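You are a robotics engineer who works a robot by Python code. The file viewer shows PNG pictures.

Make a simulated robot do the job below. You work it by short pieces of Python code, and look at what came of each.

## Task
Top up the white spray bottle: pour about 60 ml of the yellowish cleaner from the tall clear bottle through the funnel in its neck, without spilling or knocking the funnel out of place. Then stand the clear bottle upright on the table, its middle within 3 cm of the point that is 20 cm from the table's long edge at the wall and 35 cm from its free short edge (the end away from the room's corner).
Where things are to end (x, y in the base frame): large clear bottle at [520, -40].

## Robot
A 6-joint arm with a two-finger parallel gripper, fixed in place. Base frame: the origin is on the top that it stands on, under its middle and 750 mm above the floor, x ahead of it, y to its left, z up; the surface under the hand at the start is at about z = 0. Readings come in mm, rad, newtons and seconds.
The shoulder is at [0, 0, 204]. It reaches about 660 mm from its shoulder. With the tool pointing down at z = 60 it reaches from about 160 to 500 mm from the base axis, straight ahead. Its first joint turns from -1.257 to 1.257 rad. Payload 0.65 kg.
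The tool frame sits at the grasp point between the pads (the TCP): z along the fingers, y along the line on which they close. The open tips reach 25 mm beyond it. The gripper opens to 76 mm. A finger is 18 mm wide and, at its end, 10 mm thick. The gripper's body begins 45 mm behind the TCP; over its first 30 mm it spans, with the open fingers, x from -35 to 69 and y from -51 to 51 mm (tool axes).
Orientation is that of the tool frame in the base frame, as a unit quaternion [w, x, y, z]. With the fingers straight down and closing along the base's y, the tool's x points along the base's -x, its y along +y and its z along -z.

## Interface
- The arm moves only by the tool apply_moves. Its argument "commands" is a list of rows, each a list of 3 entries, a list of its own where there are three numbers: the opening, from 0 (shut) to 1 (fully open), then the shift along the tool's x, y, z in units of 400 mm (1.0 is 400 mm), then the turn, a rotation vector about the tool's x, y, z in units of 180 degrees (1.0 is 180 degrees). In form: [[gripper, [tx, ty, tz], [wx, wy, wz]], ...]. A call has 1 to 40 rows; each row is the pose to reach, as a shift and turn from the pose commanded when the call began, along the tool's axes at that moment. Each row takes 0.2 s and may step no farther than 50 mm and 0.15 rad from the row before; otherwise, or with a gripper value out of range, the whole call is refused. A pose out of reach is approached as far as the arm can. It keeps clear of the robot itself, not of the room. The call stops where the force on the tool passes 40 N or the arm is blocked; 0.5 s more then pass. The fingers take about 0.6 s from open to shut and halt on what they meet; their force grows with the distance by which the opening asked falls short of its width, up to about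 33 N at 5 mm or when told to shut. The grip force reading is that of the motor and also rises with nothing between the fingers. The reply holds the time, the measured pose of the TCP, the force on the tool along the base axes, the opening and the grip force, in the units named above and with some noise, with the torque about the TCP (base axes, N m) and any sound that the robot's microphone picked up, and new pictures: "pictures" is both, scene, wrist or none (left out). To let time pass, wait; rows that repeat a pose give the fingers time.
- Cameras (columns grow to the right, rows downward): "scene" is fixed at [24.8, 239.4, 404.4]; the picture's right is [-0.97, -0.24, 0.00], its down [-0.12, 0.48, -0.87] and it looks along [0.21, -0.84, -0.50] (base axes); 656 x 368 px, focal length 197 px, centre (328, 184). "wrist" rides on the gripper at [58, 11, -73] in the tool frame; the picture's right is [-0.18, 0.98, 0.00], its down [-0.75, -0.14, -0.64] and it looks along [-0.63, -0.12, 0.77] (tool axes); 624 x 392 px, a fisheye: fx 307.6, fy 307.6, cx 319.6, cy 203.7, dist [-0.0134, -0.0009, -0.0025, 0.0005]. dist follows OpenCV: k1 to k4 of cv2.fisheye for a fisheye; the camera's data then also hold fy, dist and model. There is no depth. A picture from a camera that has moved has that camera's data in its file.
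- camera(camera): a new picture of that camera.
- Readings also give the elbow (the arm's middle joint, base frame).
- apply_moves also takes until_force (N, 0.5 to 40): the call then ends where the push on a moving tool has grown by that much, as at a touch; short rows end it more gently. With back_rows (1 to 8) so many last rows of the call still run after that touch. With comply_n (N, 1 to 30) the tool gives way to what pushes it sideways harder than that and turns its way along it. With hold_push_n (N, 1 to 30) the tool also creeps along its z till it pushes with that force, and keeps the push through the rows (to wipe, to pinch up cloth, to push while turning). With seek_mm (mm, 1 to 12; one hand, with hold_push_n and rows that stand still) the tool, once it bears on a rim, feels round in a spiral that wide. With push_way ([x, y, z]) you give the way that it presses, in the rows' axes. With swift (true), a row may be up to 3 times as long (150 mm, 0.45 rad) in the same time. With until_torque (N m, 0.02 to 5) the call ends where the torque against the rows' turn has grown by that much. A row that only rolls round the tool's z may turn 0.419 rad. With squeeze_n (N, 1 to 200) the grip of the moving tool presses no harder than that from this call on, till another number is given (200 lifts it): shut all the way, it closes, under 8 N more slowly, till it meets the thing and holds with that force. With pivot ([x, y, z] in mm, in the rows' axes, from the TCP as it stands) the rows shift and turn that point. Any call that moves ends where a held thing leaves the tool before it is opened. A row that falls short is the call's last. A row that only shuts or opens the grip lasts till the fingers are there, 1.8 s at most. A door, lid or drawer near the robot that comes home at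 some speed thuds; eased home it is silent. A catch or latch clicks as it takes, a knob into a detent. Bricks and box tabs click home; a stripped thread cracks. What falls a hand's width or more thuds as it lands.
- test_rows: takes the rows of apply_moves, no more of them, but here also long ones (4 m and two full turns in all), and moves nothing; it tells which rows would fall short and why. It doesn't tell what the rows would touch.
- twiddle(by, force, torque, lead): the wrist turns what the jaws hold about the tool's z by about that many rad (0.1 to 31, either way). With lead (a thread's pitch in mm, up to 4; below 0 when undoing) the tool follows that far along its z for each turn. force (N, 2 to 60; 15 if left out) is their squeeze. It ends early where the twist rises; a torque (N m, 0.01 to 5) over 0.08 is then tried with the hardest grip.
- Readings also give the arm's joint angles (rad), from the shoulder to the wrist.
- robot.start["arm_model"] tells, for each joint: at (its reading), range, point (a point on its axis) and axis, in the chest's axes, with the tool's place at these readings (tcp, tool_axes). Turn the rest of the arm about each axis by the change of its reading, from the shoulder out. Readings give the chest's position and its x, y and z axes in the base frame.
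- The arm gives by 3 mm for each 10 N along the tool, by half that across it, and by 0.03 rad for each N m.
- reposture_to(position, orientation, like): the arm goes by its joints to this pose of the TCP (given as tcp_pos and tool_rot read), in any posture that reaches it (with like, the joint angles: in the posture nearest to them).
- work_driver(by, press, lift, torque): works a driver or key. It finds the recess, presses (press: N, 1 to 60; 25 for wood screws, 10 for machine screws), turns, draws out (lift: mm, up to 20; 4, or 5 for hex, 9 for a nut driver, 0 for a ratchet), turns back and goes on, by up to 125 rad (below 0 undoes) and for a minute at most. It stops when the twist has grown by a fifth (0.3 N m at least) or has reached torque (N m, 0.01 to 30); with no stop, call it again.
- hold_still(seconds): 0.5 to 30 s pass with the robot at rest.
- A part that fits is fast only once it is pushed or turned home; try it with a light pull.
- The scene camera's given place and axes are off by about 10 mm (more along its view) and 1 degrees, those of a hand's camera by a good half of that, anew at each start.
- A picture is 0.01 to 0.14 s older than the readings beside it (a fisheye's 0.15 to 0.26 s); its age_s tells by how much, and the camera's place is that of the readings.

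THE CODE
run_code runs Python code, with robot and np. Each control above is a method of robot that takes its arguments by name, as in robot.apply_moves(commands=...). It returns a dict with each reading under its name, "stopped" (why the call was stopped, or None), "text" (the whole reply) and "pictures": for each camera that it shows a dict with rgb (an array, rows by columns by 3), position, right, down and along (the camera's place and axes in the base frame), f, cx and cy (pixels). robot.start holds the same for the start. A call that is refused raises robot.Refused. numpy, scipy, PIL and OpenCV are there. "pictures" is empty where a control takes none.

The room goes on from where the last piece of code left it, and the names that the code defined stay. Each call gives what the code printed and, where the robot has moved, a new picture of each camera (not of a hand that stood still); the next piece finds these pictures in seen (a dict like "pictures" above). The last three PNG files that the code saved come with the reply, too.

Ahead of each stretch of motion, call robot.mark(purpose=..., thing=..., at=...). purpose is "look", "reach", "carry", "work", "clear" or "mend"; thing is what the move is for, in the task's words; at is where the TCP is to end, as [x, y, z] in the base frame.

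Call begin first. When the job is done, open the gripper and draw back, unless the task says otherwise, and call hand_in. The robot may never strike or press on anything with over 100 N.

Request:
begin()

```text
The code runs in /workdir/runs/start0.
clock: 0.0
tcp_pos: [240.8, 50.5, 369.0]
tool_rot: [0.001, -0.001, 1.0, 0.0]
force: [0.4, 0.2, -0.8]
moment: [0.01, 0.03, -0.04]
finger_gap: 75.9
finger_force: 0.1
joint angles: [-0.208, -0.028, 0.0, 0.853, 0.0, 1.567, 0.206]
elbow: [-7.2, -1.5, 403.3]
chest position: [0.4, -0.4, 202.9]
chest axes: [[1.0, 0.0004, 0.0], [-0.0004, 1.0, 0.0], [0.0, 0.0, 1.0]]
at 0 s; pictures: scene, wrist
```

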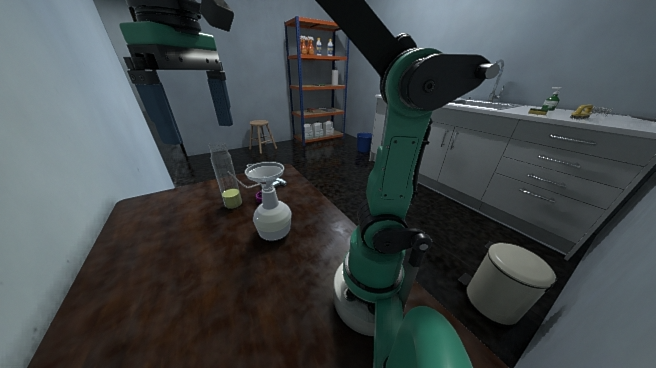

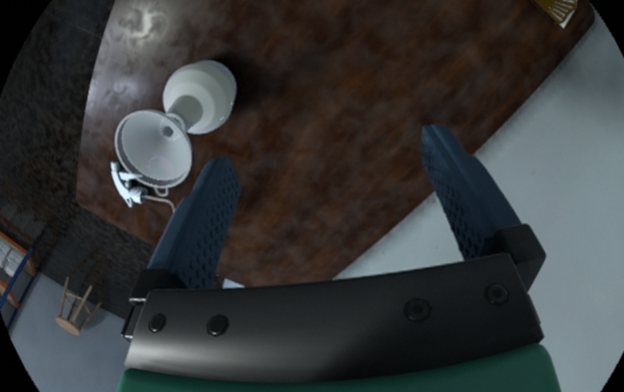

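```python
import numpy as np, cv2, json
from PIL import Image
s=robot.start
for k,v in s.items():
    if k not in('pictures',): print(k,v)
for c,p in s['pictures'].items():
    print(c,{k:(v if k!='rgb' else v.shape) for k,v in p.items()})
sc=s['pictures']['scene']['rgb']; wr=s['pictures']['wrist']['rgb']
Image.fromarray(sc[120:260,190:330]).resize((1120,1120),Image.BICUBIC).save('a.png')
Image.fromarray(wr).resize((1560,980),Image.BICUBIC).save('b.png')
Image.fromarray(sc).resize((1640,920),Image.BICUBIC).save('c.png')
```

```text
stopped None
text clock: 0.0
tcp_pos: [240.8, 50.5, 369.0]
tool_rot: [0.001, -0.001, 1.0, 0.0]
force: [0.4, 0.2, -0.8]
moment: [0.01, 0.03, -0.04]
finger_gap: 75.9
finger_force: 0.1
joint angles: [-0.208, -0.028, 0.0, 0.853, 0.0, 1.567, 0.206]
elbow: [-7.2, -1.5, 403.3]
chest position: [0.4, -0.4, 202.9]
chest axes: [[1.0, 0.0004, 0.0], [-0.0004, 1.0, 0.0], [0.0, 0.0, 1.0]]
clock 0.0
tcp_pos [240.8, 50.5, 369.0]
tool_rot [0.001, -0.001, 1.0, 0.0]
force [0.4, 0.2, -0.8]
moment [0.01, 0.03, -0.04]
finger_gap 75.9
finger_force 0.1
joint angles [-0.208, -0.028, 0.0, 0.853, 0.0, 1.567, 0.206]
elbow [-7.2, -1.5, 403.3]
chest position [0.4, -0.4, 202.9]
chest axes [[1.0, 0.0004, 0.0], [-0.0004, 1.0, 0.0], [0.0, 0.0, 1.0]]
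arm_model {'at': [-0.207, -0.02827, 0.0, 0.85416, -0.00052, 1.56783, 0.20682], 'range': [[-1.20428, 1.20428], [-0.90757, 1.46608], [0.0, 0.0], [0.48869, 2.9147], [-2.86234, 2.86234], [-2.00713, 2.00713], [-3.00197, 3.00197]], 'point': [[0.0, 0.0, -104.0], [0.0, 0.0, 0.0], [-1.7, -0.3, 60.0], [-5.5, -1.2, 199.9], [142.1, 29.8, 331.3], [239.9, 50.4, 331.3], [240.1, 50.4, 272.3]], 'axis': [[0.0, 0.0, -1.0], [0.0, 0.0, 0.0], [0.0, 0.0, 0.0], [0.0, 0.0, 0.0], [0.9786, 0.2056, 0.0], [-0.2056, 0.9786, -0.0004], [0.003, 0.0002, -1.0]], 'slides': [False, False, False, False, False, False, False], 'tcp': [240.4, 50.4, 165.3], 'tool_axes': [[-1.0, -0.0003, -0.003], [-0.0003, 1.0, 0.0002], [0.003, 0.0002, -1.0]]}
scene {'position': array([ 24.8, 239.4, 404.4]), 'right': array([-0.9706, -0.2406,  0.    ]), 'down': array([-0.1196,  0.4826, -0.8676]), 'along': array([ 0.2088, -0.8421, -0.4972]), 'f': 197.3, 'cx': 328.0, 'cy': 184.0, 'age_s': 0.035, 'rgb': (368, 656, 3)}
wrist {'position': array([182.4,  62.9, 441. ]), 'right': array([1.823e-01, 9.832e-01, 7.000e-04]), 'down': array([ 0.7512, -0.1398,  0.6451]), 'along': array([ 0.6343, -0.1171, -0.7641]), 'f': 307.6, 'cx': 319.6, 'cy': 203.7, 'fy': 307.6, 'dist': array([-0.0134, -0.0009, -0.0025,  0.0005]), 'model': 'fisheye', 'age_s': 0.189, 'rgb': (392, 624, 3)}
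at 0 s; pictures: a.png, b.png, c.png
```

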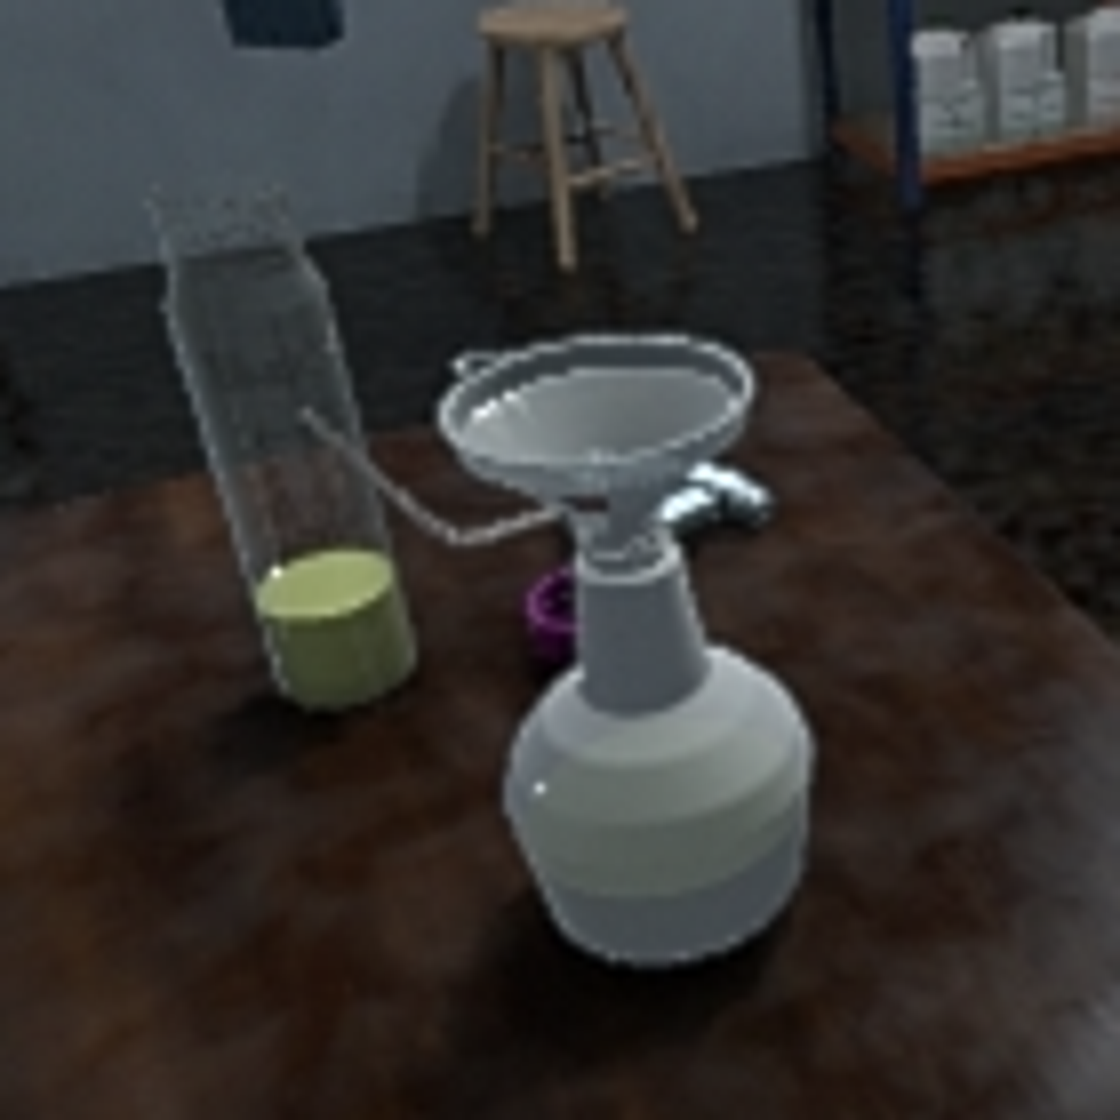

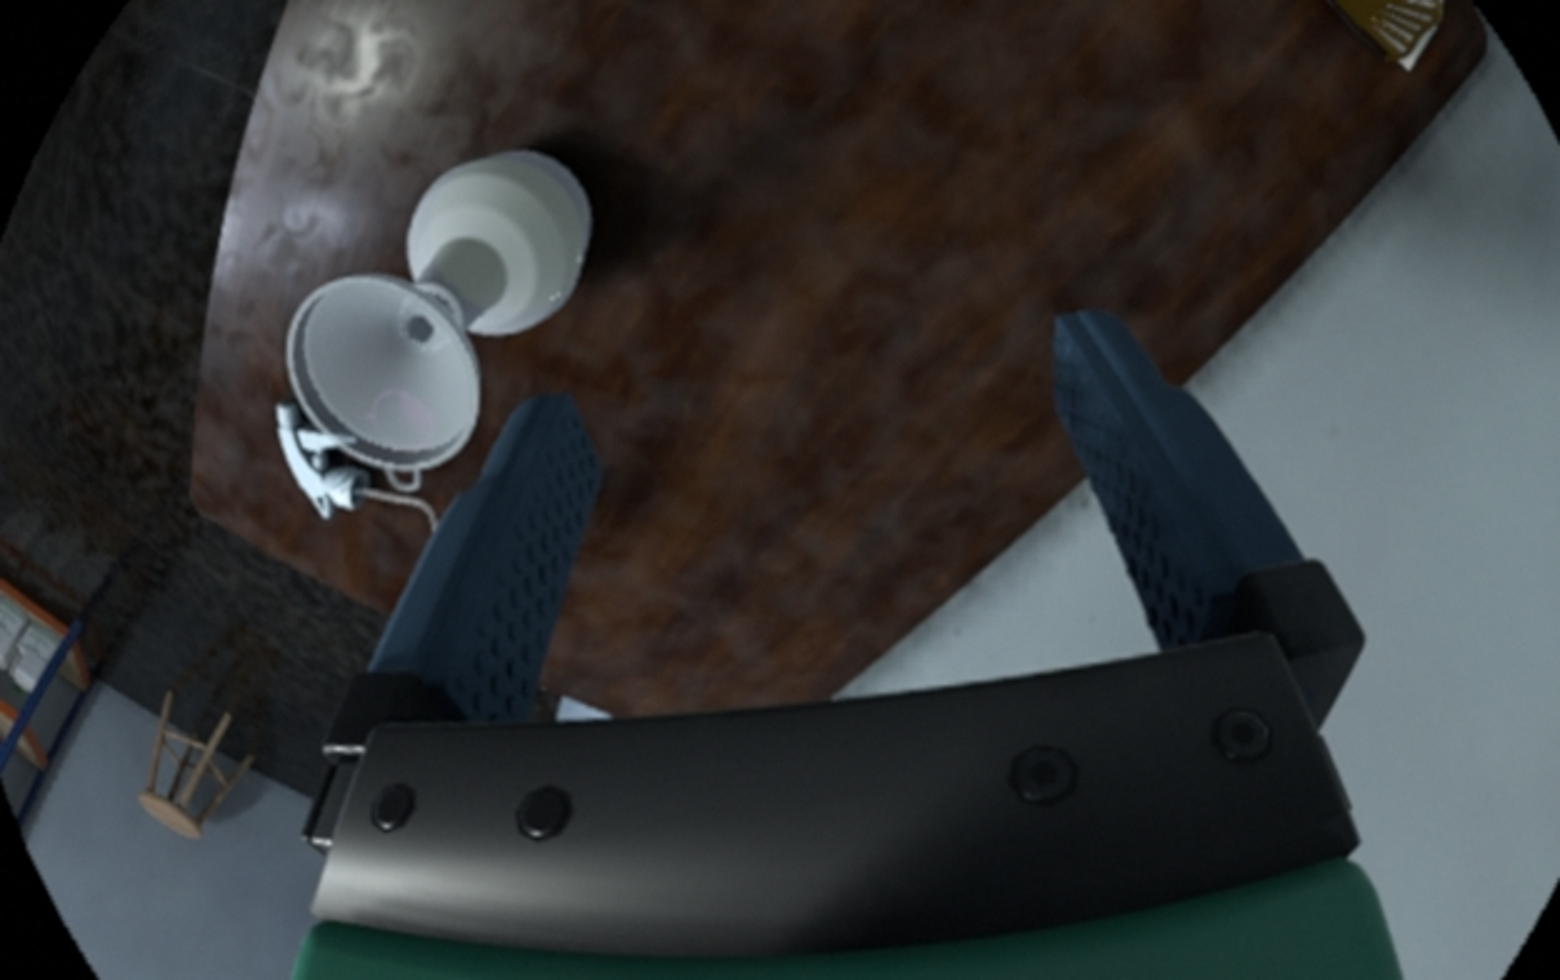

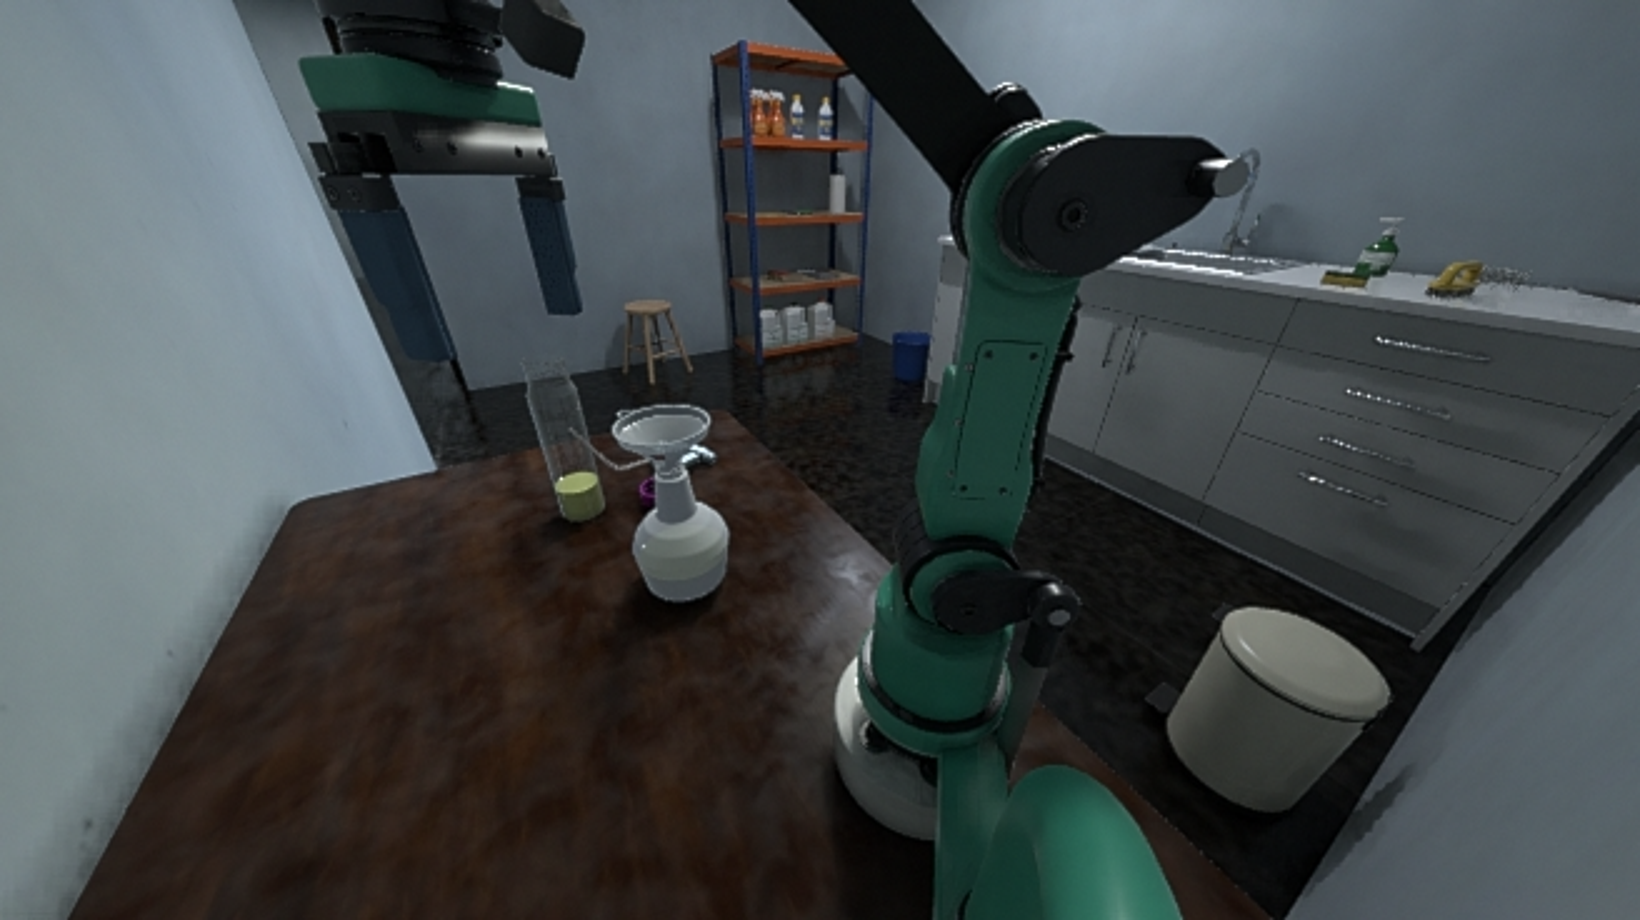

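```python
from scipy.spatial.transform import Rotation as Rot
def avg(cam,n=8):
    ps=[robot.camera(camera=cam)['pictures'][cam] for _ in range(n)]
    p=dict(ps[-1]); p['rgb']=np.mean([q['rgb'].astype(float) for q in ps],0)
    p['position']=np.mean([q['position'] for q in ps],0)
    return p
def ray(p,u,v):
    if p.get('model')=='fisheye':
        K=np.array([[p['f'],0,p['cx']],[0,p['fy'],p['cy']],[0,0,1.]])
        x=(u-p['cx'])/p['f']; y=(v-p['cy'])/p['fy']; td=np.hypot(x,y); t=td; k=p['dist']
        for _ in range(20): t=td/(1+k[0]*t**2+k[1]*t**4+k[2]*t**6+k[3]*t**8)
        d=np.array([np.sin(t)*x/td,np.sin(t)*y/td,np.cos(t)])
    else:
        d=np.array([(u-p['cx'])/p['f'],(v-p['cy'])/p['f'],1.])
    w=d[0]*p['right']+d[1]*p['down']+d[2]*p['along']
    return w/np.linalg.norm(w)
def proj(p,X):
    X=np.atleast_2d(X)-p['position']
    x=X@p['right']; y=X@p['down']; z=X@p['along']
    if p.get('model')=='fisheye':
        r=np.hypot(x,y); t=np.arctan2(r,z); k=p['dist']
        td=t*(1+k[0]*t**2+k[1]*t**4+k[2]*t**6+k[3]*t**8)
        return np.c_[p['cx']+p['f']*td*x/r,p['cy']+p['fy']*td*y/r]
    return np.c_[p['cx']+p['f']*x/z,p['cy']+p['f']*y/z]
def onz(p,u,v,z=0):
    d=ray(p,u,v); return p['position']+d*(z-p['position'][2])/d[2]
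def tri(obs):
    A=np.zeros((3,3));b=np.zeros(3)
    for p,u,v in obs:
        d=ray(p,u,v);M=np.eye(3)-np.outer(d,d);A+=M;b+=M@p['position']
    X=np.linalg.solve(A,b)
    return X,[np.linalg.norm(np.cross(X-p['position'],ray(p,u,v))) for p,u,v in obs]
def crop(p,x0,y0,x1,y1,k,name,gain=1,pts=None,gamma=1):
    im=np.clip(255*(np.asarray(p['rgb'],float)[y0:y1,x0:x1]*gain/255)**gamma,0,255).astype(np.uint8)
    im=cv2.resize(im,None,fx=k,fy=k,interpolation=cv2.INTER_CUBIC)
    if pts is not None:
        for P,c in pts:
            for u,v in proj(p,P):
                cv2.circle(im,(int(round((u-x0+.5)*k-.5)),int(round((v-y0+.5)*k-.5))),1,c,-1)
    st=10 if k>=5 else 50
    for x in range((x0//st+1)*st,x1,st):
        X=int((x-x0+.5)*k);cv2.line(im,(X,0),(X,8),(255,255,0),1);cv2.putText(im,str(x),(X-12,20),0,.4,(255,255,0),1)
    for y in range((y0//st+1)*st,y1,st):
        Y=int((y-y0+.5)*k);cv2.line(im,(0,Y),(8,Y),(255,255,0),1);cv2.putText(im,str(y),(10,Y+4),0,.4,(255,255,0),1)
    Image.fromarray(im).save(name)
S0=avg('scene',12); W0=avg('wrist',12)
crop(S0,195,130,305,250,10,'a.png',gamma=.75)
crop(W0,90,40,260,230,6,'b.png',gamma=.85)
print(onz(S0,232,203),onz(S0,273,231))
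print(tri([(S0,264.5,170.5),(W0,153.5,149)]))
for uv in [(117,201),(290,164),(174,188),(30,366),(510,366)]: print(uv,onz(S0,*uv))
for uv in [(77,203),(595,15),(333,279),(115,1)]: print(uv,onz(W0,*uv))
print(robot.camera(camera='scene')['text'])
```

```text
[ 491.03240112 -233.10719967    0.        ] [ 2.83843698e+02 -1.39829955e+02  5.68434189e-14]
(array([ 277.69826792, -128.63209323,  199.05053169]), [np.float64(7.2930211960148865), np.float64(7.293021196014916)])
(117, 201) [ 8.99058848e+02 -1.44676462e+02  5.68434189e-14]
(290, 164) [ 427.82511464 -595.26504328    0.        ]
(174, 188) [ 7.82055862e+02 -2.66910568e+02  5.68434189e-14]
(30, 366) [512.39728095 228.9514566    0.        ]
(510, 366) [-223.55798419   46.5170482     0.        ]
(77, 203) [ 438.82108727 -582.06272401    0.        ]
(595, 15) [206.96838907 555.72709717   0.        ]
(333, 279) [ 7.90007251e+02 -1.63490790e+01 -5.68434189e-14]
(115, 1) [  92.29680998 -238.35659683    0.        ]
taken
at 0 s; pictures: a.png, b.png
```

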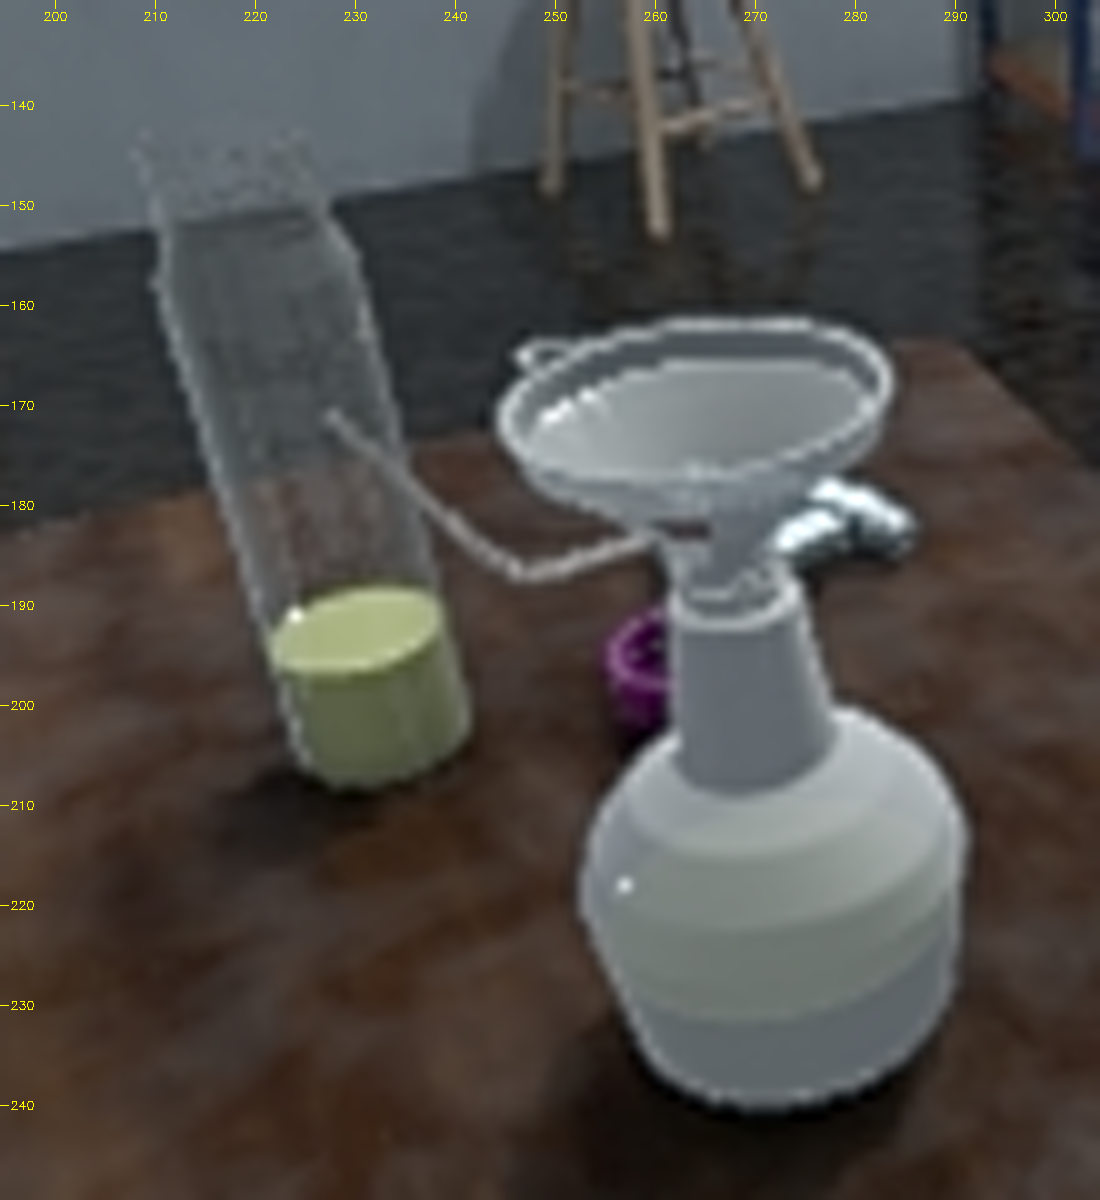

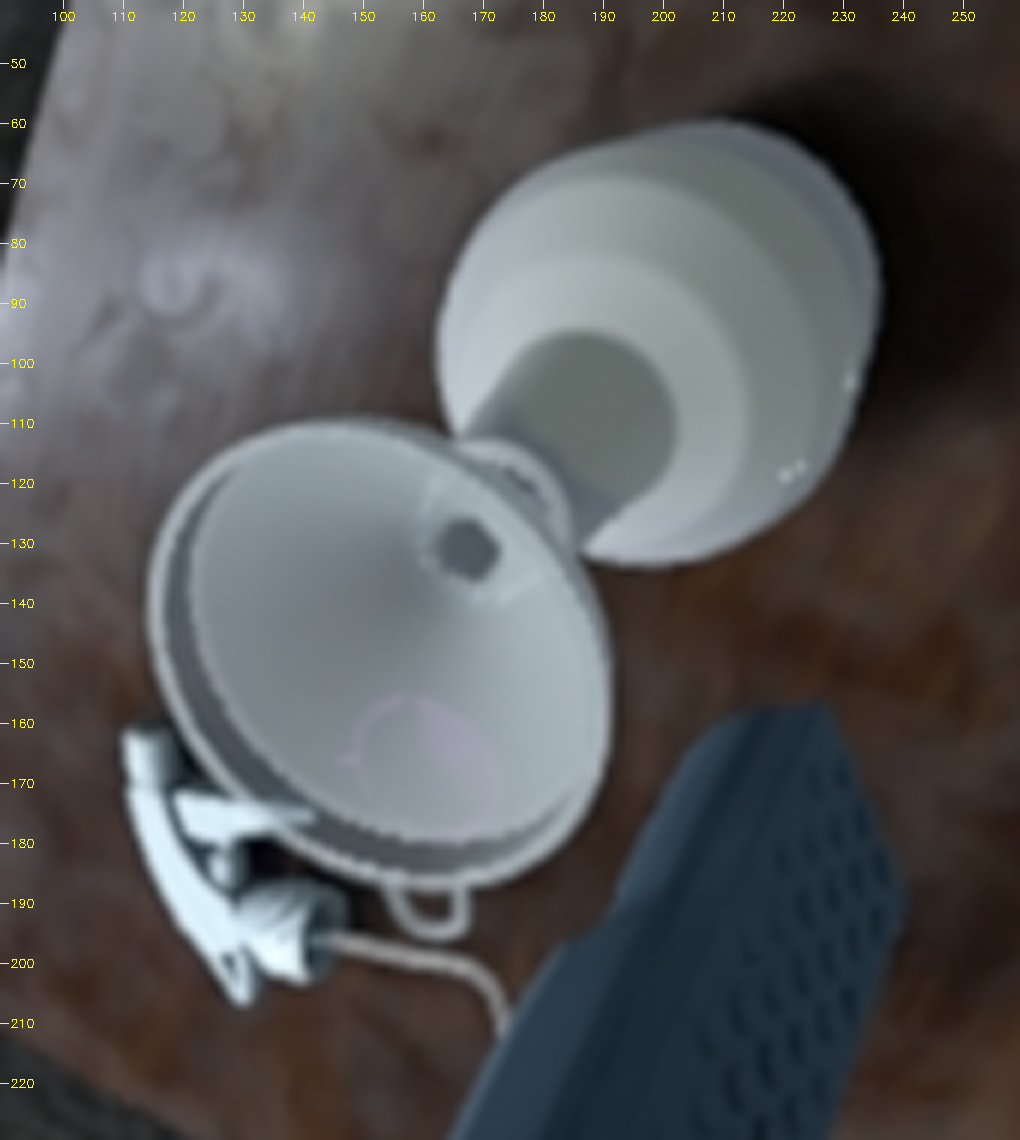

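```python
def Rq(q): return Rot.from_quat([q[1],q[2],q[3],q[0]]).as_matrix()
def circ(c,r,n=60,R=np.eye(3)):
    a=np.linspace(0,2*np.pi,n,endpoint=False)
    return np.array(c)+(np.c_[r*np.cos(a),r*np.sin(a),0*a])@R.T
P0=np.array(s['tcp_pos']);R0=Rq(s['tool_rot'])
tips=np.array([[x,y,25] for x in(-9,9) for y in(-48,-38,38,48)])@R0.T+P0
crop(S0,115,10,250,160,7,'a.png',gamma=.7,pts=[(tips,(255,0,0))])
crop(S0,320,190,440,350,7,'b.png',gamma=.7,pts=[(circ([0,0,0],80),(255,0,0)),(circ([0,0,100],50),(255,0,0)),(np.array([[0,0,z] for z in range(0,200,5)]),(0,0,255))])
crop(W0,120,90,560,392,3,'c.png',gamma=.7,pts=[(tips,(255,0,0))])
print(proj(S0,tips));print(proj(W0,tips))
print(onz(S0,260,200),onz(W0,162,165,10),onz(S0,278,183,10),onz(W0,125,185,10))
```

```text
[[212.74059494 120.5957327 ]
 [207.36189628 122.15662656]
 [151.96864777 138.23170104]
 [141.98054703 141.13023954]
 [223.81481716 121.30042267]
 [218.71355027 122.90567886]
 [165.92252922 139.51784894]
 [156.35390755 142.52888316]]
[[208.13312998 195.70201281]
 [229.08221744 192.06380504]
 [416.54204579 163.43962003]
 [440.6314023  160.27399976]
 [191.25473331 160.64346737]
 [213.18292051 155.65698101]
 [415.8485119  121.60492775]
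 [441.92849038 118.77624342]]
[ 405.01916878 -273.64772506    0.        ] [ 397.1455938  -268.23982539   10.        ] [ 389.24732977 -387.70936004   10.        ] [ 419.566183   -380.97408895   10.        ]
at 0 s; pictures: a.png, b.png, c.png
```

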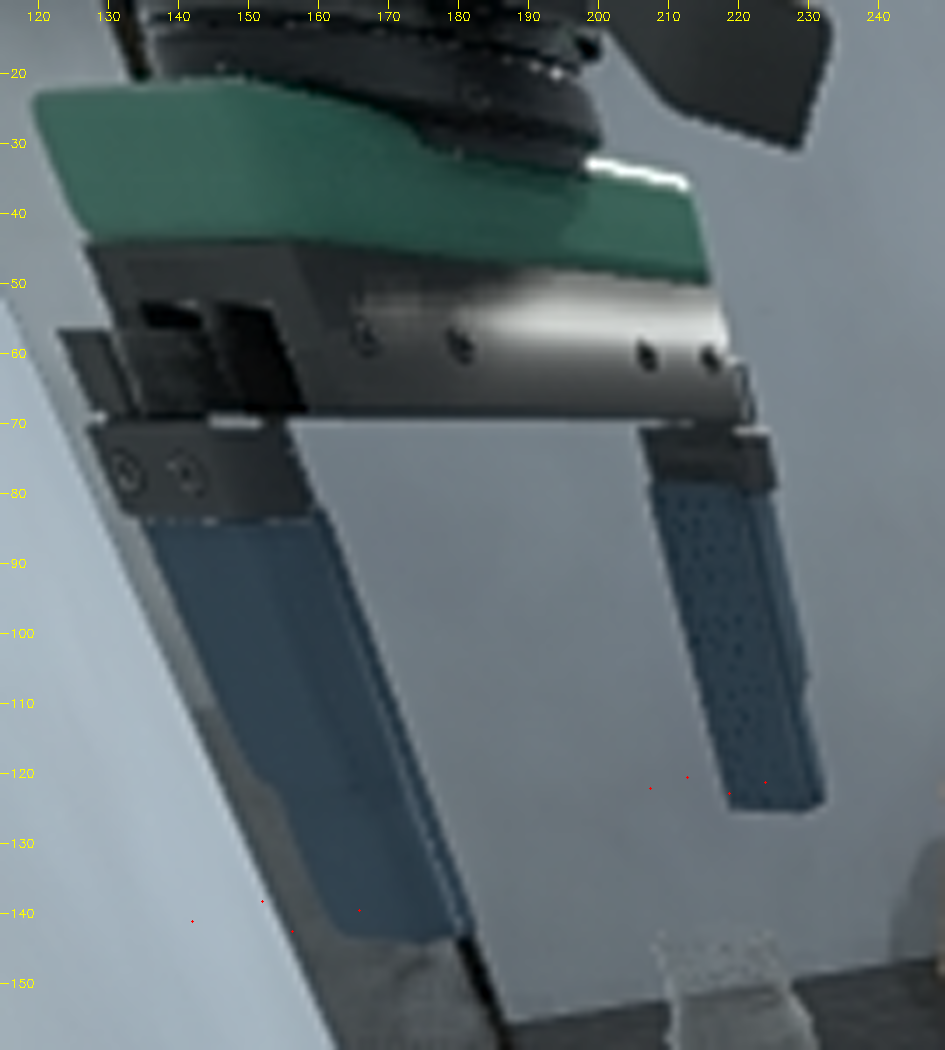

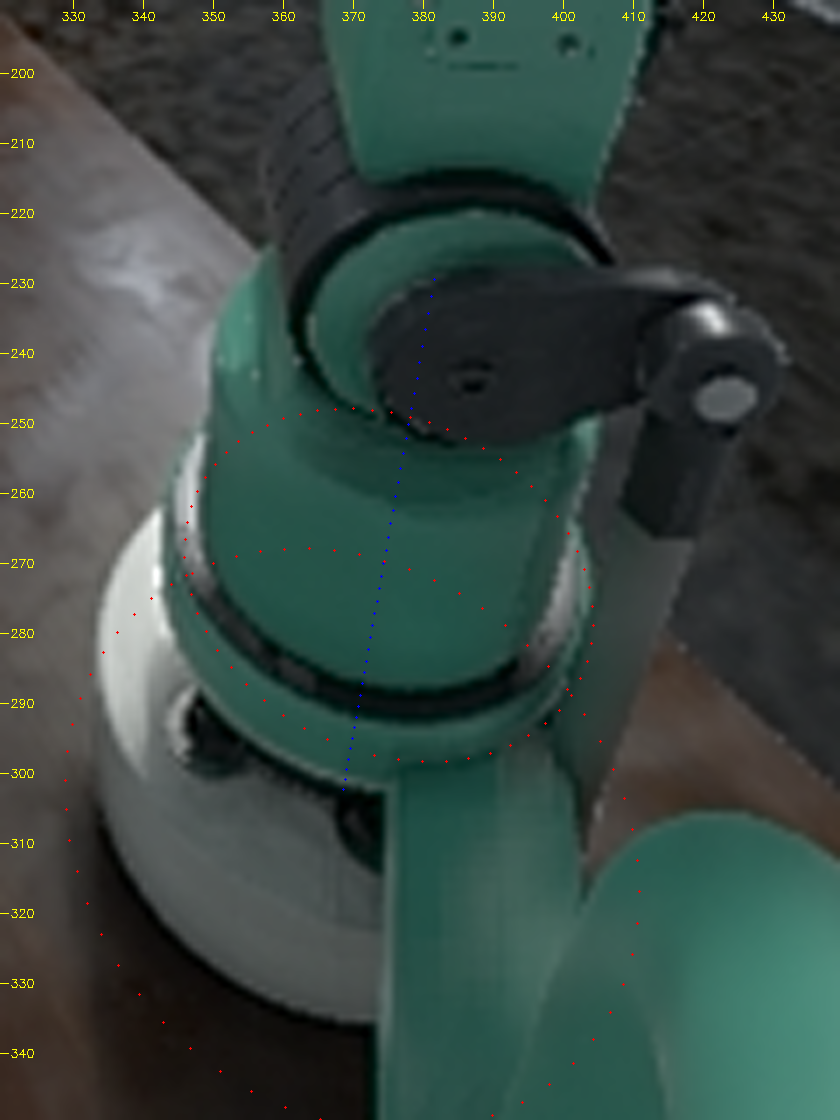

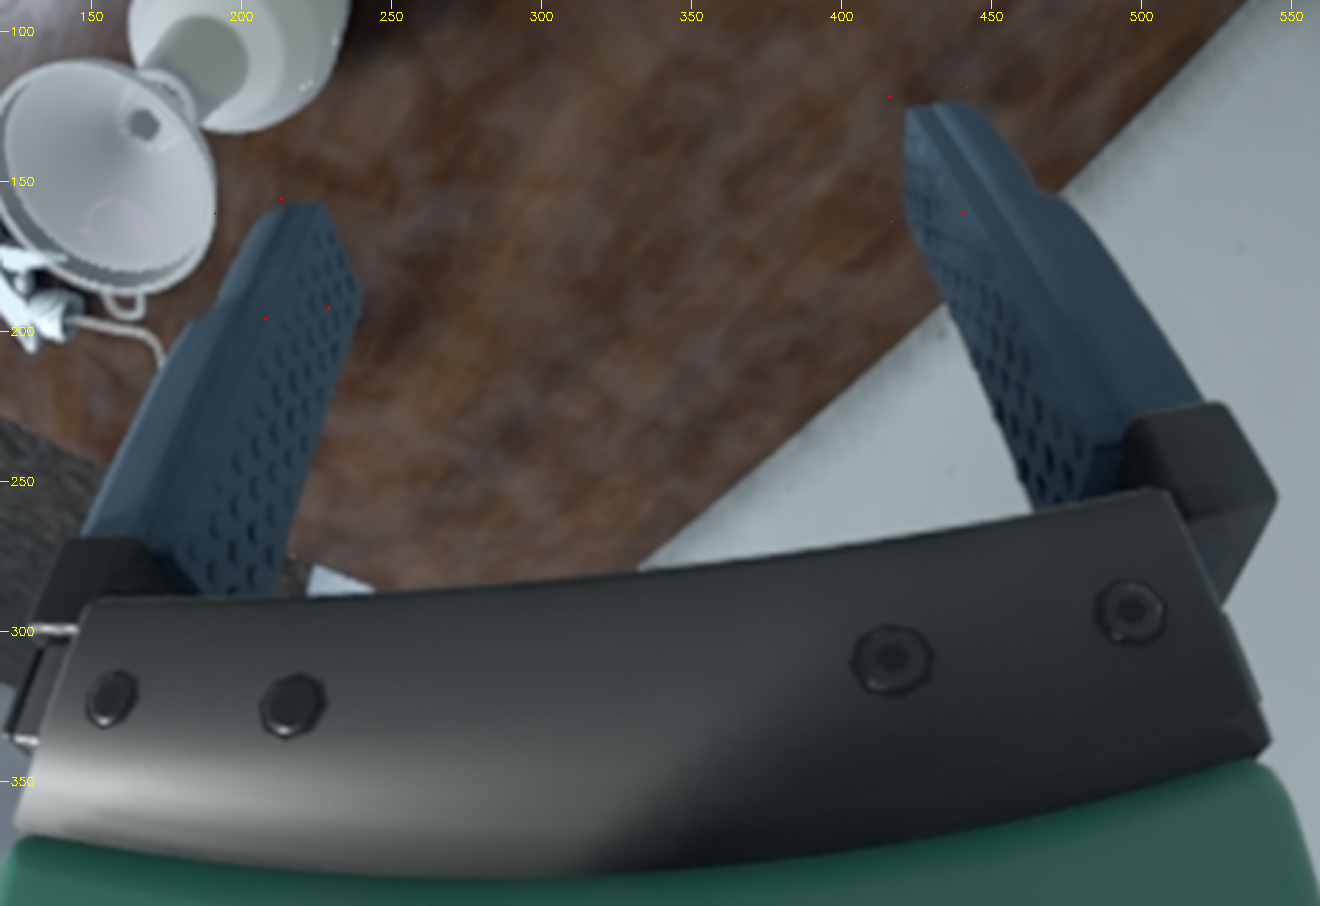

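```python
def ortho(p,x0=-100,x1=900,y0=-620,y1=560,st=2,z=0):
    xs=np.arange(x0,x1,st);ys=np.arange(y0,y1,st)
    X,Y=np.meshgrid(xs[::-1],ys[::-1],indexing='ij')
    P=np.c_[X.ravel(),Y.ravel(),np.full(X.size,z)]
    uv=proj(p,P).astype(np.float32)
    if p.get('model')!='fisheye': uv[((P-p['position'])@p['along'])<1]=-10
    return cv2.remap(np.asarray(p['rgb'],np.float32),uv[:,0].reshape(X.shape),uv[:,1].reshape(X.shape),cv2.INTER_CUBIC)
a=ortho(S0);b=ortho(W0)
g=lambda im:np.clip(255*(np.clip(im,0,255)/255*1.8)**.8,0,255).astype(np.uint8)
Image.fromarray(cv2.resize(np.hstack([g(a),g(b)]),None,fx=1.5,fy=1.5)).save('a.png')
```

```text
at 0 s; pictures: a.png
```

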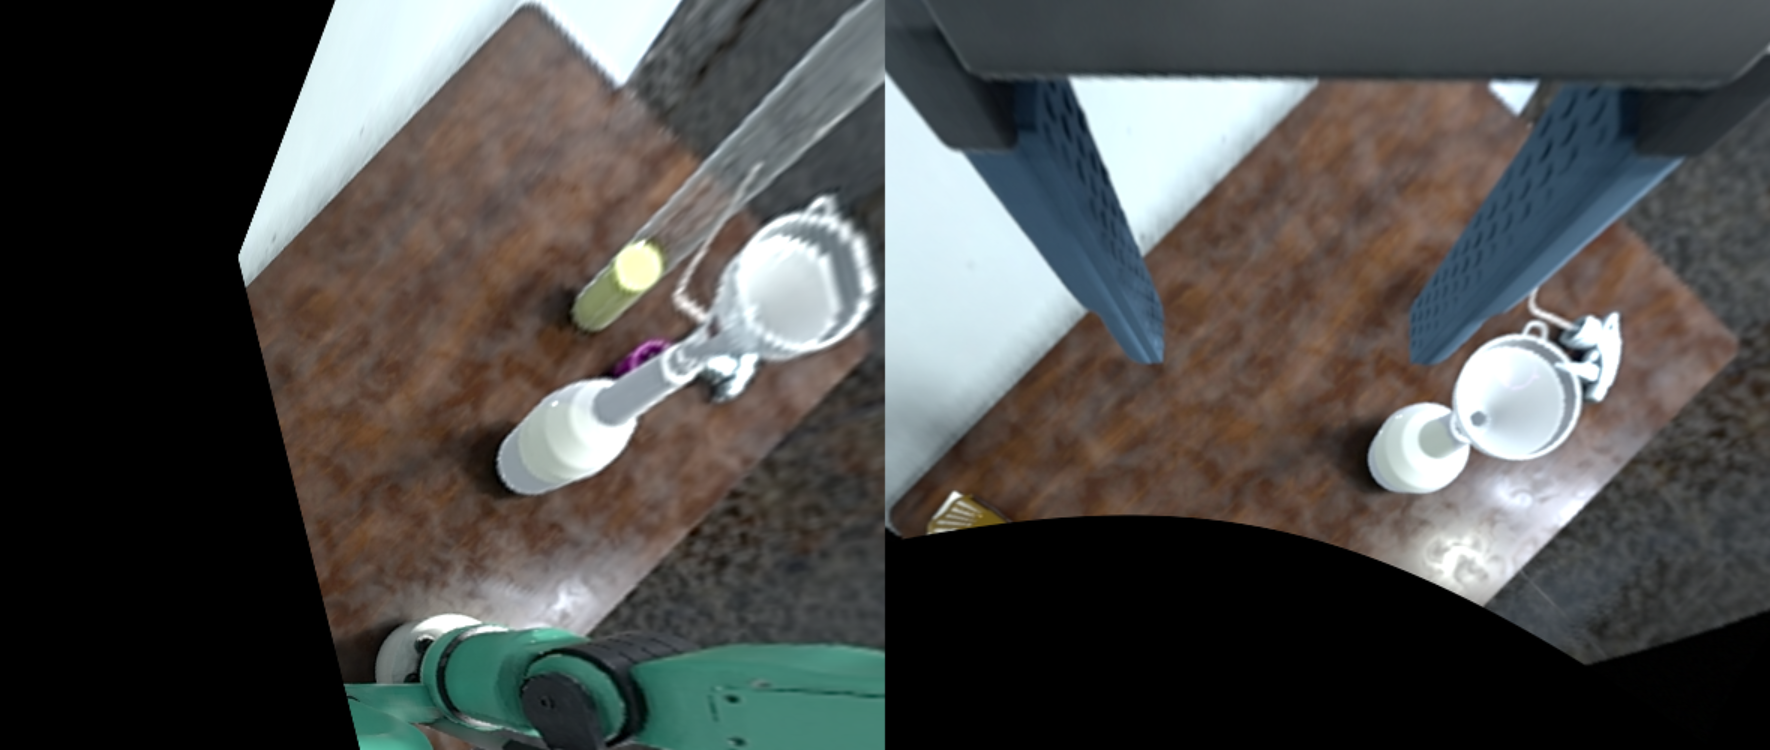

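```python
from scipy.optimize import least_squares
def tablemask(o):
    r,g_,b_=o[...,0],o[...,1],o[...,2]
    return ((r>g_*1.08)&(r>b_*1.08)&(r>14)&(r<150)&(g_>b_*.85))
def match_table(p,q,half=22,search=18,step=20,thr=.72,st=2):
    x0,x1,y0,y1=-100,900,-620,560
    a=ortho(p,st=st);b=ortho(q,st=st)
    ma=cv2.erode(cv2.morphologyEx(tablemask(a).astype(np.uint8),cv2.MORPH_CLOSE,np.ones((3,3))),np.ones((7,7)));mb=cv2.erode(cv2.morphologyEx(tablemask(b).astype(np.uint8),cv2.MORPH_CLOSE,np.ones((3,3))),np.ones((7,7)))
    def f(o,m):
        l=np.log(np.clip(o[...,0],1,255)).astype(np.float32);m=m.astype(np.float32)
        return (cv2.GaussianBlur(l*m,(0,0),1.5)/(cv2.GaussianBlur(m,(0,0),1.5)+1e-6)-cv2.GaussianBlur(l*m,(0,0),9)/(cv2.GaussianBlur(m,(0,0),9)+1e-6))*m
    A=f(a,ma);B=f(b,mb);out=[]
    xs=np.arange(x0,x1,st)[::-1];ys=np.arange(y0,y1,st)[::-1]
    m=half+search
    for i in range(m,A.shape[0]-m,step):
        for j in range(m,A.shape[1]-m,step):
            if ma[i-half:i+half+1,j-half:j+half+1].mean()<.97 or mb[i-half:i+half+1,j-half:j+half+1].mean()<.9: continue
            c=cv2.matchTemplate(B[i-m:i+m+1,j-m:j+m+1],A[i-half:i+half+1,j-half:j+half+1],cv2.TM_CCOEFF_NORMED)
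            k=np.unravel_index(c.argmax(),c.shape)
            if c[k]<thr or min(k)==0 or max(k)==2*search: continue
            di=k[0]-search+.5*(c[k[0]-1,k[1]]-c[k[0]+1,k[1]])/(c[k[0]-1,k[1]]-2*c[k]+c[k[0]+1,k[1]])
            dj=k[1]-search+.5*(c[k[0],k[1]-1]-c[k[0],k[1]+1])/(c[k[0],k[1]-1]-2*c[k]+c[k[0],k[1]+1])
            Pa=np.array([xs[i],ys[j],0.]);Pb=Pa-np.array([di,dj,0])*st
            out.append((proj(p,Pa)[0],proj(q,Pb)[0],Pa,Pb,c[k]))
    return out
M=match_table(S0,W0)
for m in M: print(m[2][:2],(m[3]-m[2])[:2].round(1),round(float(m[4]),2))
```

```text
[738. -82.] [-0.1 17.1] 0.97
[ 738. -122.] [ 0.1 16.5] 0.98
[ 738. -162.] [-0.3 16.8] 0.96
[ 738. -202.] [-2.  17.7] 0.96
[698. -42.] [ 1.8 16.1] 0.99
[698. -82.] [ 1.3 15.9] 0.99
[ 698. -122.] [ 0.7 16.7] 0.99
[ 698. -162.] [ 0.4 17. ] 0.97
[ 698. -202.] [-1.1 18.3] 0.97
[658.  -2.] [ 3.6 16. ] 0.99
[658. -42.] [ 2.7 16.5] 0.99
[658. -82.] [ 2.1 16.2] 0.99
[ 658. -122.] [ 1.3 16.2] 0.99
[ 658. -162.] [ 0.1 17.1] 0.97
[ 658. -202.] [ 0.8 18.8] 0.91
[618.  38.] [ 4.7 16.4] 0.99
[618.  -2.] [ 3.9 16.2] 0.99
[618. -42.] [ 3.2 16.1] 0.99
[618. -82.] [ 2.7 16.4] 0.99
[ 618. -122.] [ 2.  16.5] 0.99
[ 618. -162.] [ 1.4 17. ] 0.95
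[578.  78.] [ 5.4 16. ] 0.98
[578.  38.] [ 4.8 16.5] 0.99
[578.  -2.] [ 3.9 16.2] 1.0
[578. -42.] [ 3.5 16.1] 0.99
[578. -82.] [ 3.  16.4] 0.98
[ 578. -122.] [ 2.7 16.8] 0.98
[538. 118.] [ 6.4 16.8] 0.99
[538.  78.] [ 5.7 16.3] 0.99
[538.  38.] [ 5.1 16.2] 0.99
[538.  -2.] [ 4.2 16.5] 0.99
[538. -42.] [ 3.9 16.1] 0.99
[538. -82.] [ 3.8 16.1] 0.97
[498. 118.] [ 5.9 17.1] 0.99
[498.  78.] [ 6.1 16.6] 0.99
[498.  38.] [ 5.4 16.3] 0.99
[498.  -2.] [ 4.9 16.8] 0.99
[498. -42.] [ 4.8 16.7] 0.99
[498. -82.] [ 4.2 16.8] 0.97
[458. 118.] [ 6.  17.3] 0.99
[458.  78.] [ 5.6 17.1] 0.99
[458.  38.] [ 6.  16.7] 0.99
[458.  -2.] [ 5.3 16.3] 0.99
[458. -42.] [ 4.  17.1] 0.99
[458. -82.] [ 4.3 16.9] 0.98
[418. 118.] [ 6.2 17.4] 0.98
[418.  78.] [ 5.8 17.2] 0.99
[418.  38.] [ 6.3 16.9] 0.99
[418.  -2.] [ 5.8 16.8] 0.99
[418. -42.] [ 4.4 17.4] 0.99
[418. -82.] [ 4.  17.3] 0.99
[378. 118.] [ 6.6 17.5] 0.98
[378.  78.] [ 6.2 17.4] 0.99
[378.  38.] [ 5.9 17.2] 0.99
[378.  -2.] [ 5.2 17. ] 0.99
[378. -42.] [ 6.1 16.9] 0.98
[378. -82.] [ 6.2 17.5] 0.93
[338. 118.] [ 6.9 18.1] 0.99
[338.  78.] [ 6.5 17.8] 0.99
[338.  38.] [ 6.3 17.3] 0.98
[338.  -2.] [ 5.9 17.2] 0.98
[298. 118.] [ 7.1 17.6] 0.99
[298.  78.] [ 6.6 18.1] 0.99
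[298.  38.] [ 6.6 17.8] 0.98
[298.  -2.] [ 6.7 17.4] 0.97
[258.  78.] [ 6.9 18.1] 0.99
[258.  38.] [ 6.8 17.9] 0.98
[258.  -2.] [ 6.6 17.4] 0.98
at 0 s; pictures: none, as the robot has not moved
```

```python
crop(S0,240,155,290,195,22,'a.png',gamma=.9)
crop(S0,200,136,250,214,14,'b.png',gamma=.7)
crop(S0,325,255,385,345,11,'c.png',gamma=.7)
```

```text
at 0 s; pictures: a.png, b.png, c.png
```

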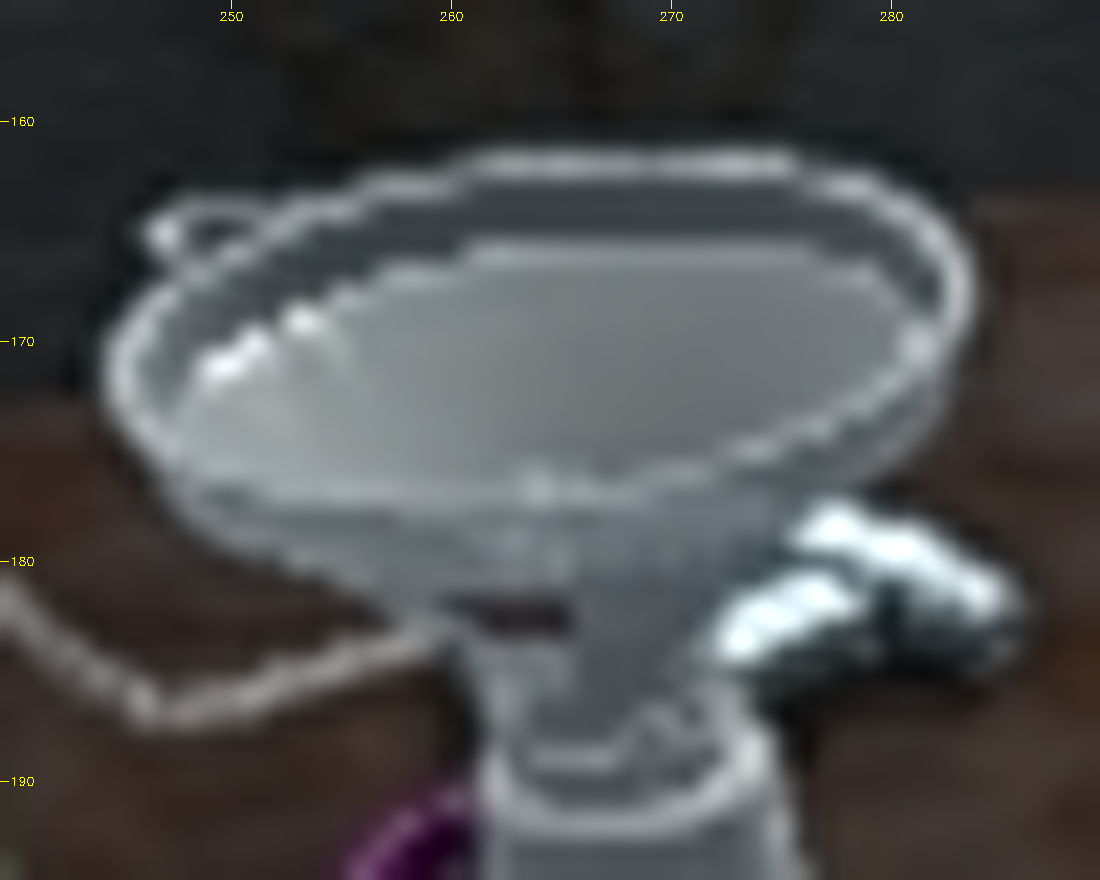

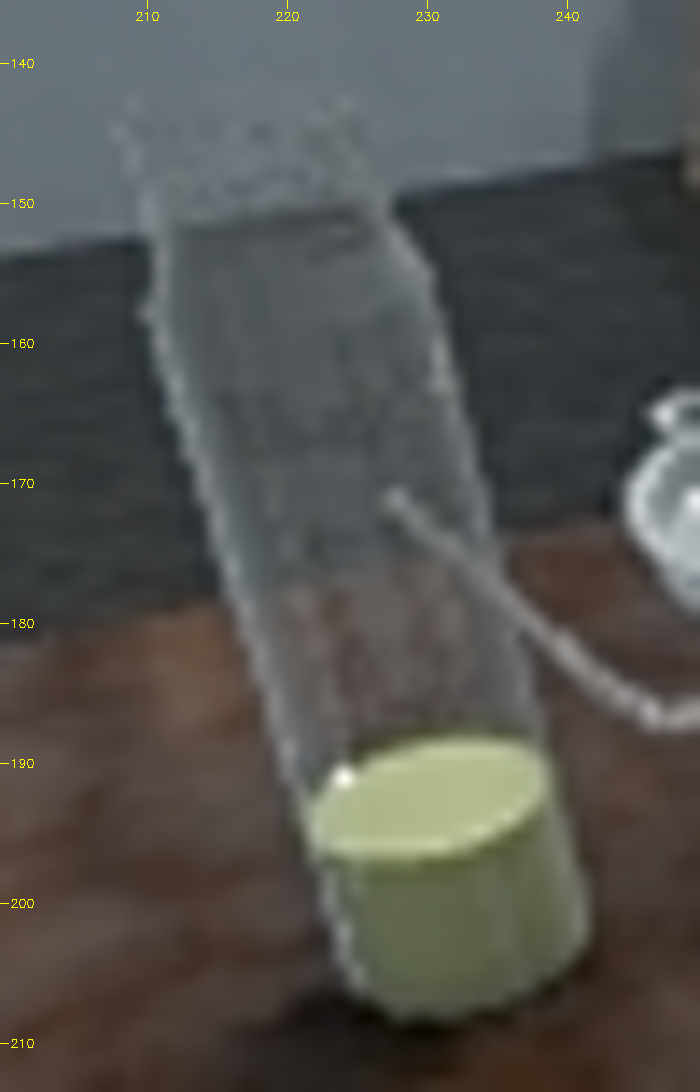

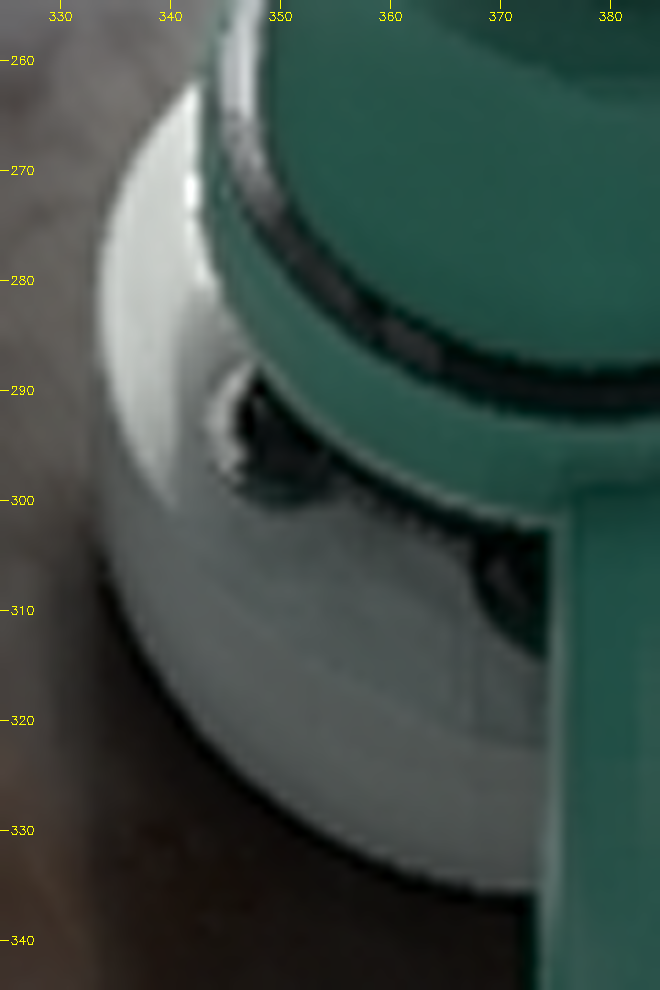

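```python
def px(pts,x0,y0,k): return np.array(pts,float)/k+np.array([x0,y0])-.5
rimS=px([(120,372),(140,320),(200,272),(300,222),(400,188),(550,163),(750,163),(860,187),(930,230),(957,290),(925,350),(860,400),(750,452),(620,490),(400,497),(260,488),(180,452),(135,415)],240,155,22)
rimW=px([(156,610),(172,530),(220,465),(290,432),(360,425),(440,447),(520,505),(580,590),(604,690),(590,785),(530,855),(440,880),(340,862),(250,795),(180,700)],90,40,6)
baseS=px([(110,580),(140,655),(190,730),(260,800),(340,850),(430,882),(520,894)],325,255,11)
ringS=px([(258,175),(290,240),(350,305),(420,350),(500,382),(600,394)],325,255,11)
def adjS(p,e):
    q=dict(p);B=np.array([p['right'],p['down'],p['along']]).T
    q['position']=p['position']+B@e[:3];B2=B@Rot.from_rotvec(e[3:6]).as_matrix()
    q['right'],q['down'],q['along']=B2.T;return q
adjW=adjS
def circ_res(p,uv,c,r,n=np.array([0,0,1.])):
    # signed pixel distance of the points to the projected circle
    n=n/np.linalg.norm(n);out=[]
    for u,v in uv:
        d=ray(p,u,v);X=p['position']+d*((c-p['position'])@n)/(d@n)
        e=X-c;l=np.linalg.norm(e);e/=l;t=np.cross(n,e)
        a,b=proj(p,np.array([c+r*e,c+r*e+t*.1]));tt=(b-a)/np.linalg.norm(b-a)
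        w=np.array([u,v])-a;out.append(tt[0]*w[1]-tt[1]*w[0])
    return np.array(out)
T=lambda v:P0+R0@np.array(v,float)
def res(x,show=False):
    S=adjS(S0,x[:6]);W=adjW(W0,x[6:12]);r={}
    r['prS']=np.r_[x[:3]/[10,10,20],x[3:6]/.0175];r['prW']=np.r_[x[6:9]/[5,5,8],x[9:12]/.01]
    r['tab']=np.concatenate([(proj(S,onz(W,*m[1]))[0]-m[0])/.5 for m in M])
    w=x[20]
    r['fS']=np.r_[proj(S,T([-w,-38,25]))[0]-(219,125.2),proj(S,T([w,-38,25]))[0]-(229.5,125.7),proj(S,T([w,38,25]))[0]-(181.5,143)]/.8
    r['fW']=np.r_[proj(W,T([w,-38,25]))[0]-(227,157),proj(W,T([-w,-38,25]))[0]-(240.5,189),proj(W,T([w,38,25]))[0]-(421,126),proj(W,T([-w,38,25]))[0]-(421.5,160)]/1.5
    n=np.array([x[16],x[17],1.])
    r['rimS']=circ_res(S,rimS,x[12:15],x[15],n)/.4;r['rimW']=circ_res(W,rimW,x[12:15],x[15],n)/.5
    r['base']=circ_res(S,baseS,np.zeros(3),x[18])/.6
    r['ring']=circ_res(S,ringS,np.array([0,0,x[21]]),x[19])/.6
    if show:
        for k,v in r.items(): print(k,np.sqrt(np.mean(v**2)).round(2))
    return np.concatenate(list(r.values()))
x0=np.r_[np.zeros(12),275,-135,195,45,0,0,70,48,7.5,110]
o=least_squares(res,x0,x_scale=np.r_[1,1,1,.002,.002,.002,1,1,1,.002,.002,.002,1,1,1,1,.01,.01,1,1,1,1]);res(o.x,True)
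np.set_printoptions(suppress=True,precision=3,linewidth=160)
print(o.x);print(np.sqrt(np.diag(np.linalg.inv(o.jac.T@o.jac))))
eS=o.x[:6];eW=o.x[6:12];S=adjS(S0,eS);W=adjW(W0,eW)
liq=px([(309,820),(330,785),(400,748),(470,738),(530,752),(548,780),(525,818),(470,845),(400,859),(335,852)],200,136,14)
bot=px([(358,990),(390,1012),(440,1020),(510,1005),(565,970),(586,935)],200,136,14)
f=lambda y:np.r_[circ_res(S,liq,y[[0,1,2]],y[3]),circ_res(S,bot,np.r_[y[:2],0],y[4])]
o2=least_squares(f,[480,-220,50,28,30]);print(o2.x,o2.fun)
```

```text
prS 0.62
prW 0.55
tab 0.29
fS 1.19
fW 0.66
rimS 0.51
rimW 0.83
base 0.58
ring 0.2
[  -7.836   -0.878  -20.033   -0.005    0.012   -0.006   -3.881    1.748   -6.403    0.006   -0.001   -0.003  280.42  -132.154  202.405   44.649   -0.002
    0.004   74.2     49.371    7.878   98.999]
[1.736 1.22  0.892 0.004 0.005 0.004 0.848 0.593 0.783 0.004 0.006 0.004 1.092 1.244 1.081 0.298 0.008 0.009 1.708 2.416 0.324 4.419]
[ 483.369 -219.707   47.145   27.178   26.777] [-0.16   0.01   0.197  0.129 -0.076 -0.059  0.185  0.081  0.012 -0.041  0.098 -0.094  0.103  0.089 -0.112 -0.066]
at 0 s; pictures: none, as the robot has not moved
```

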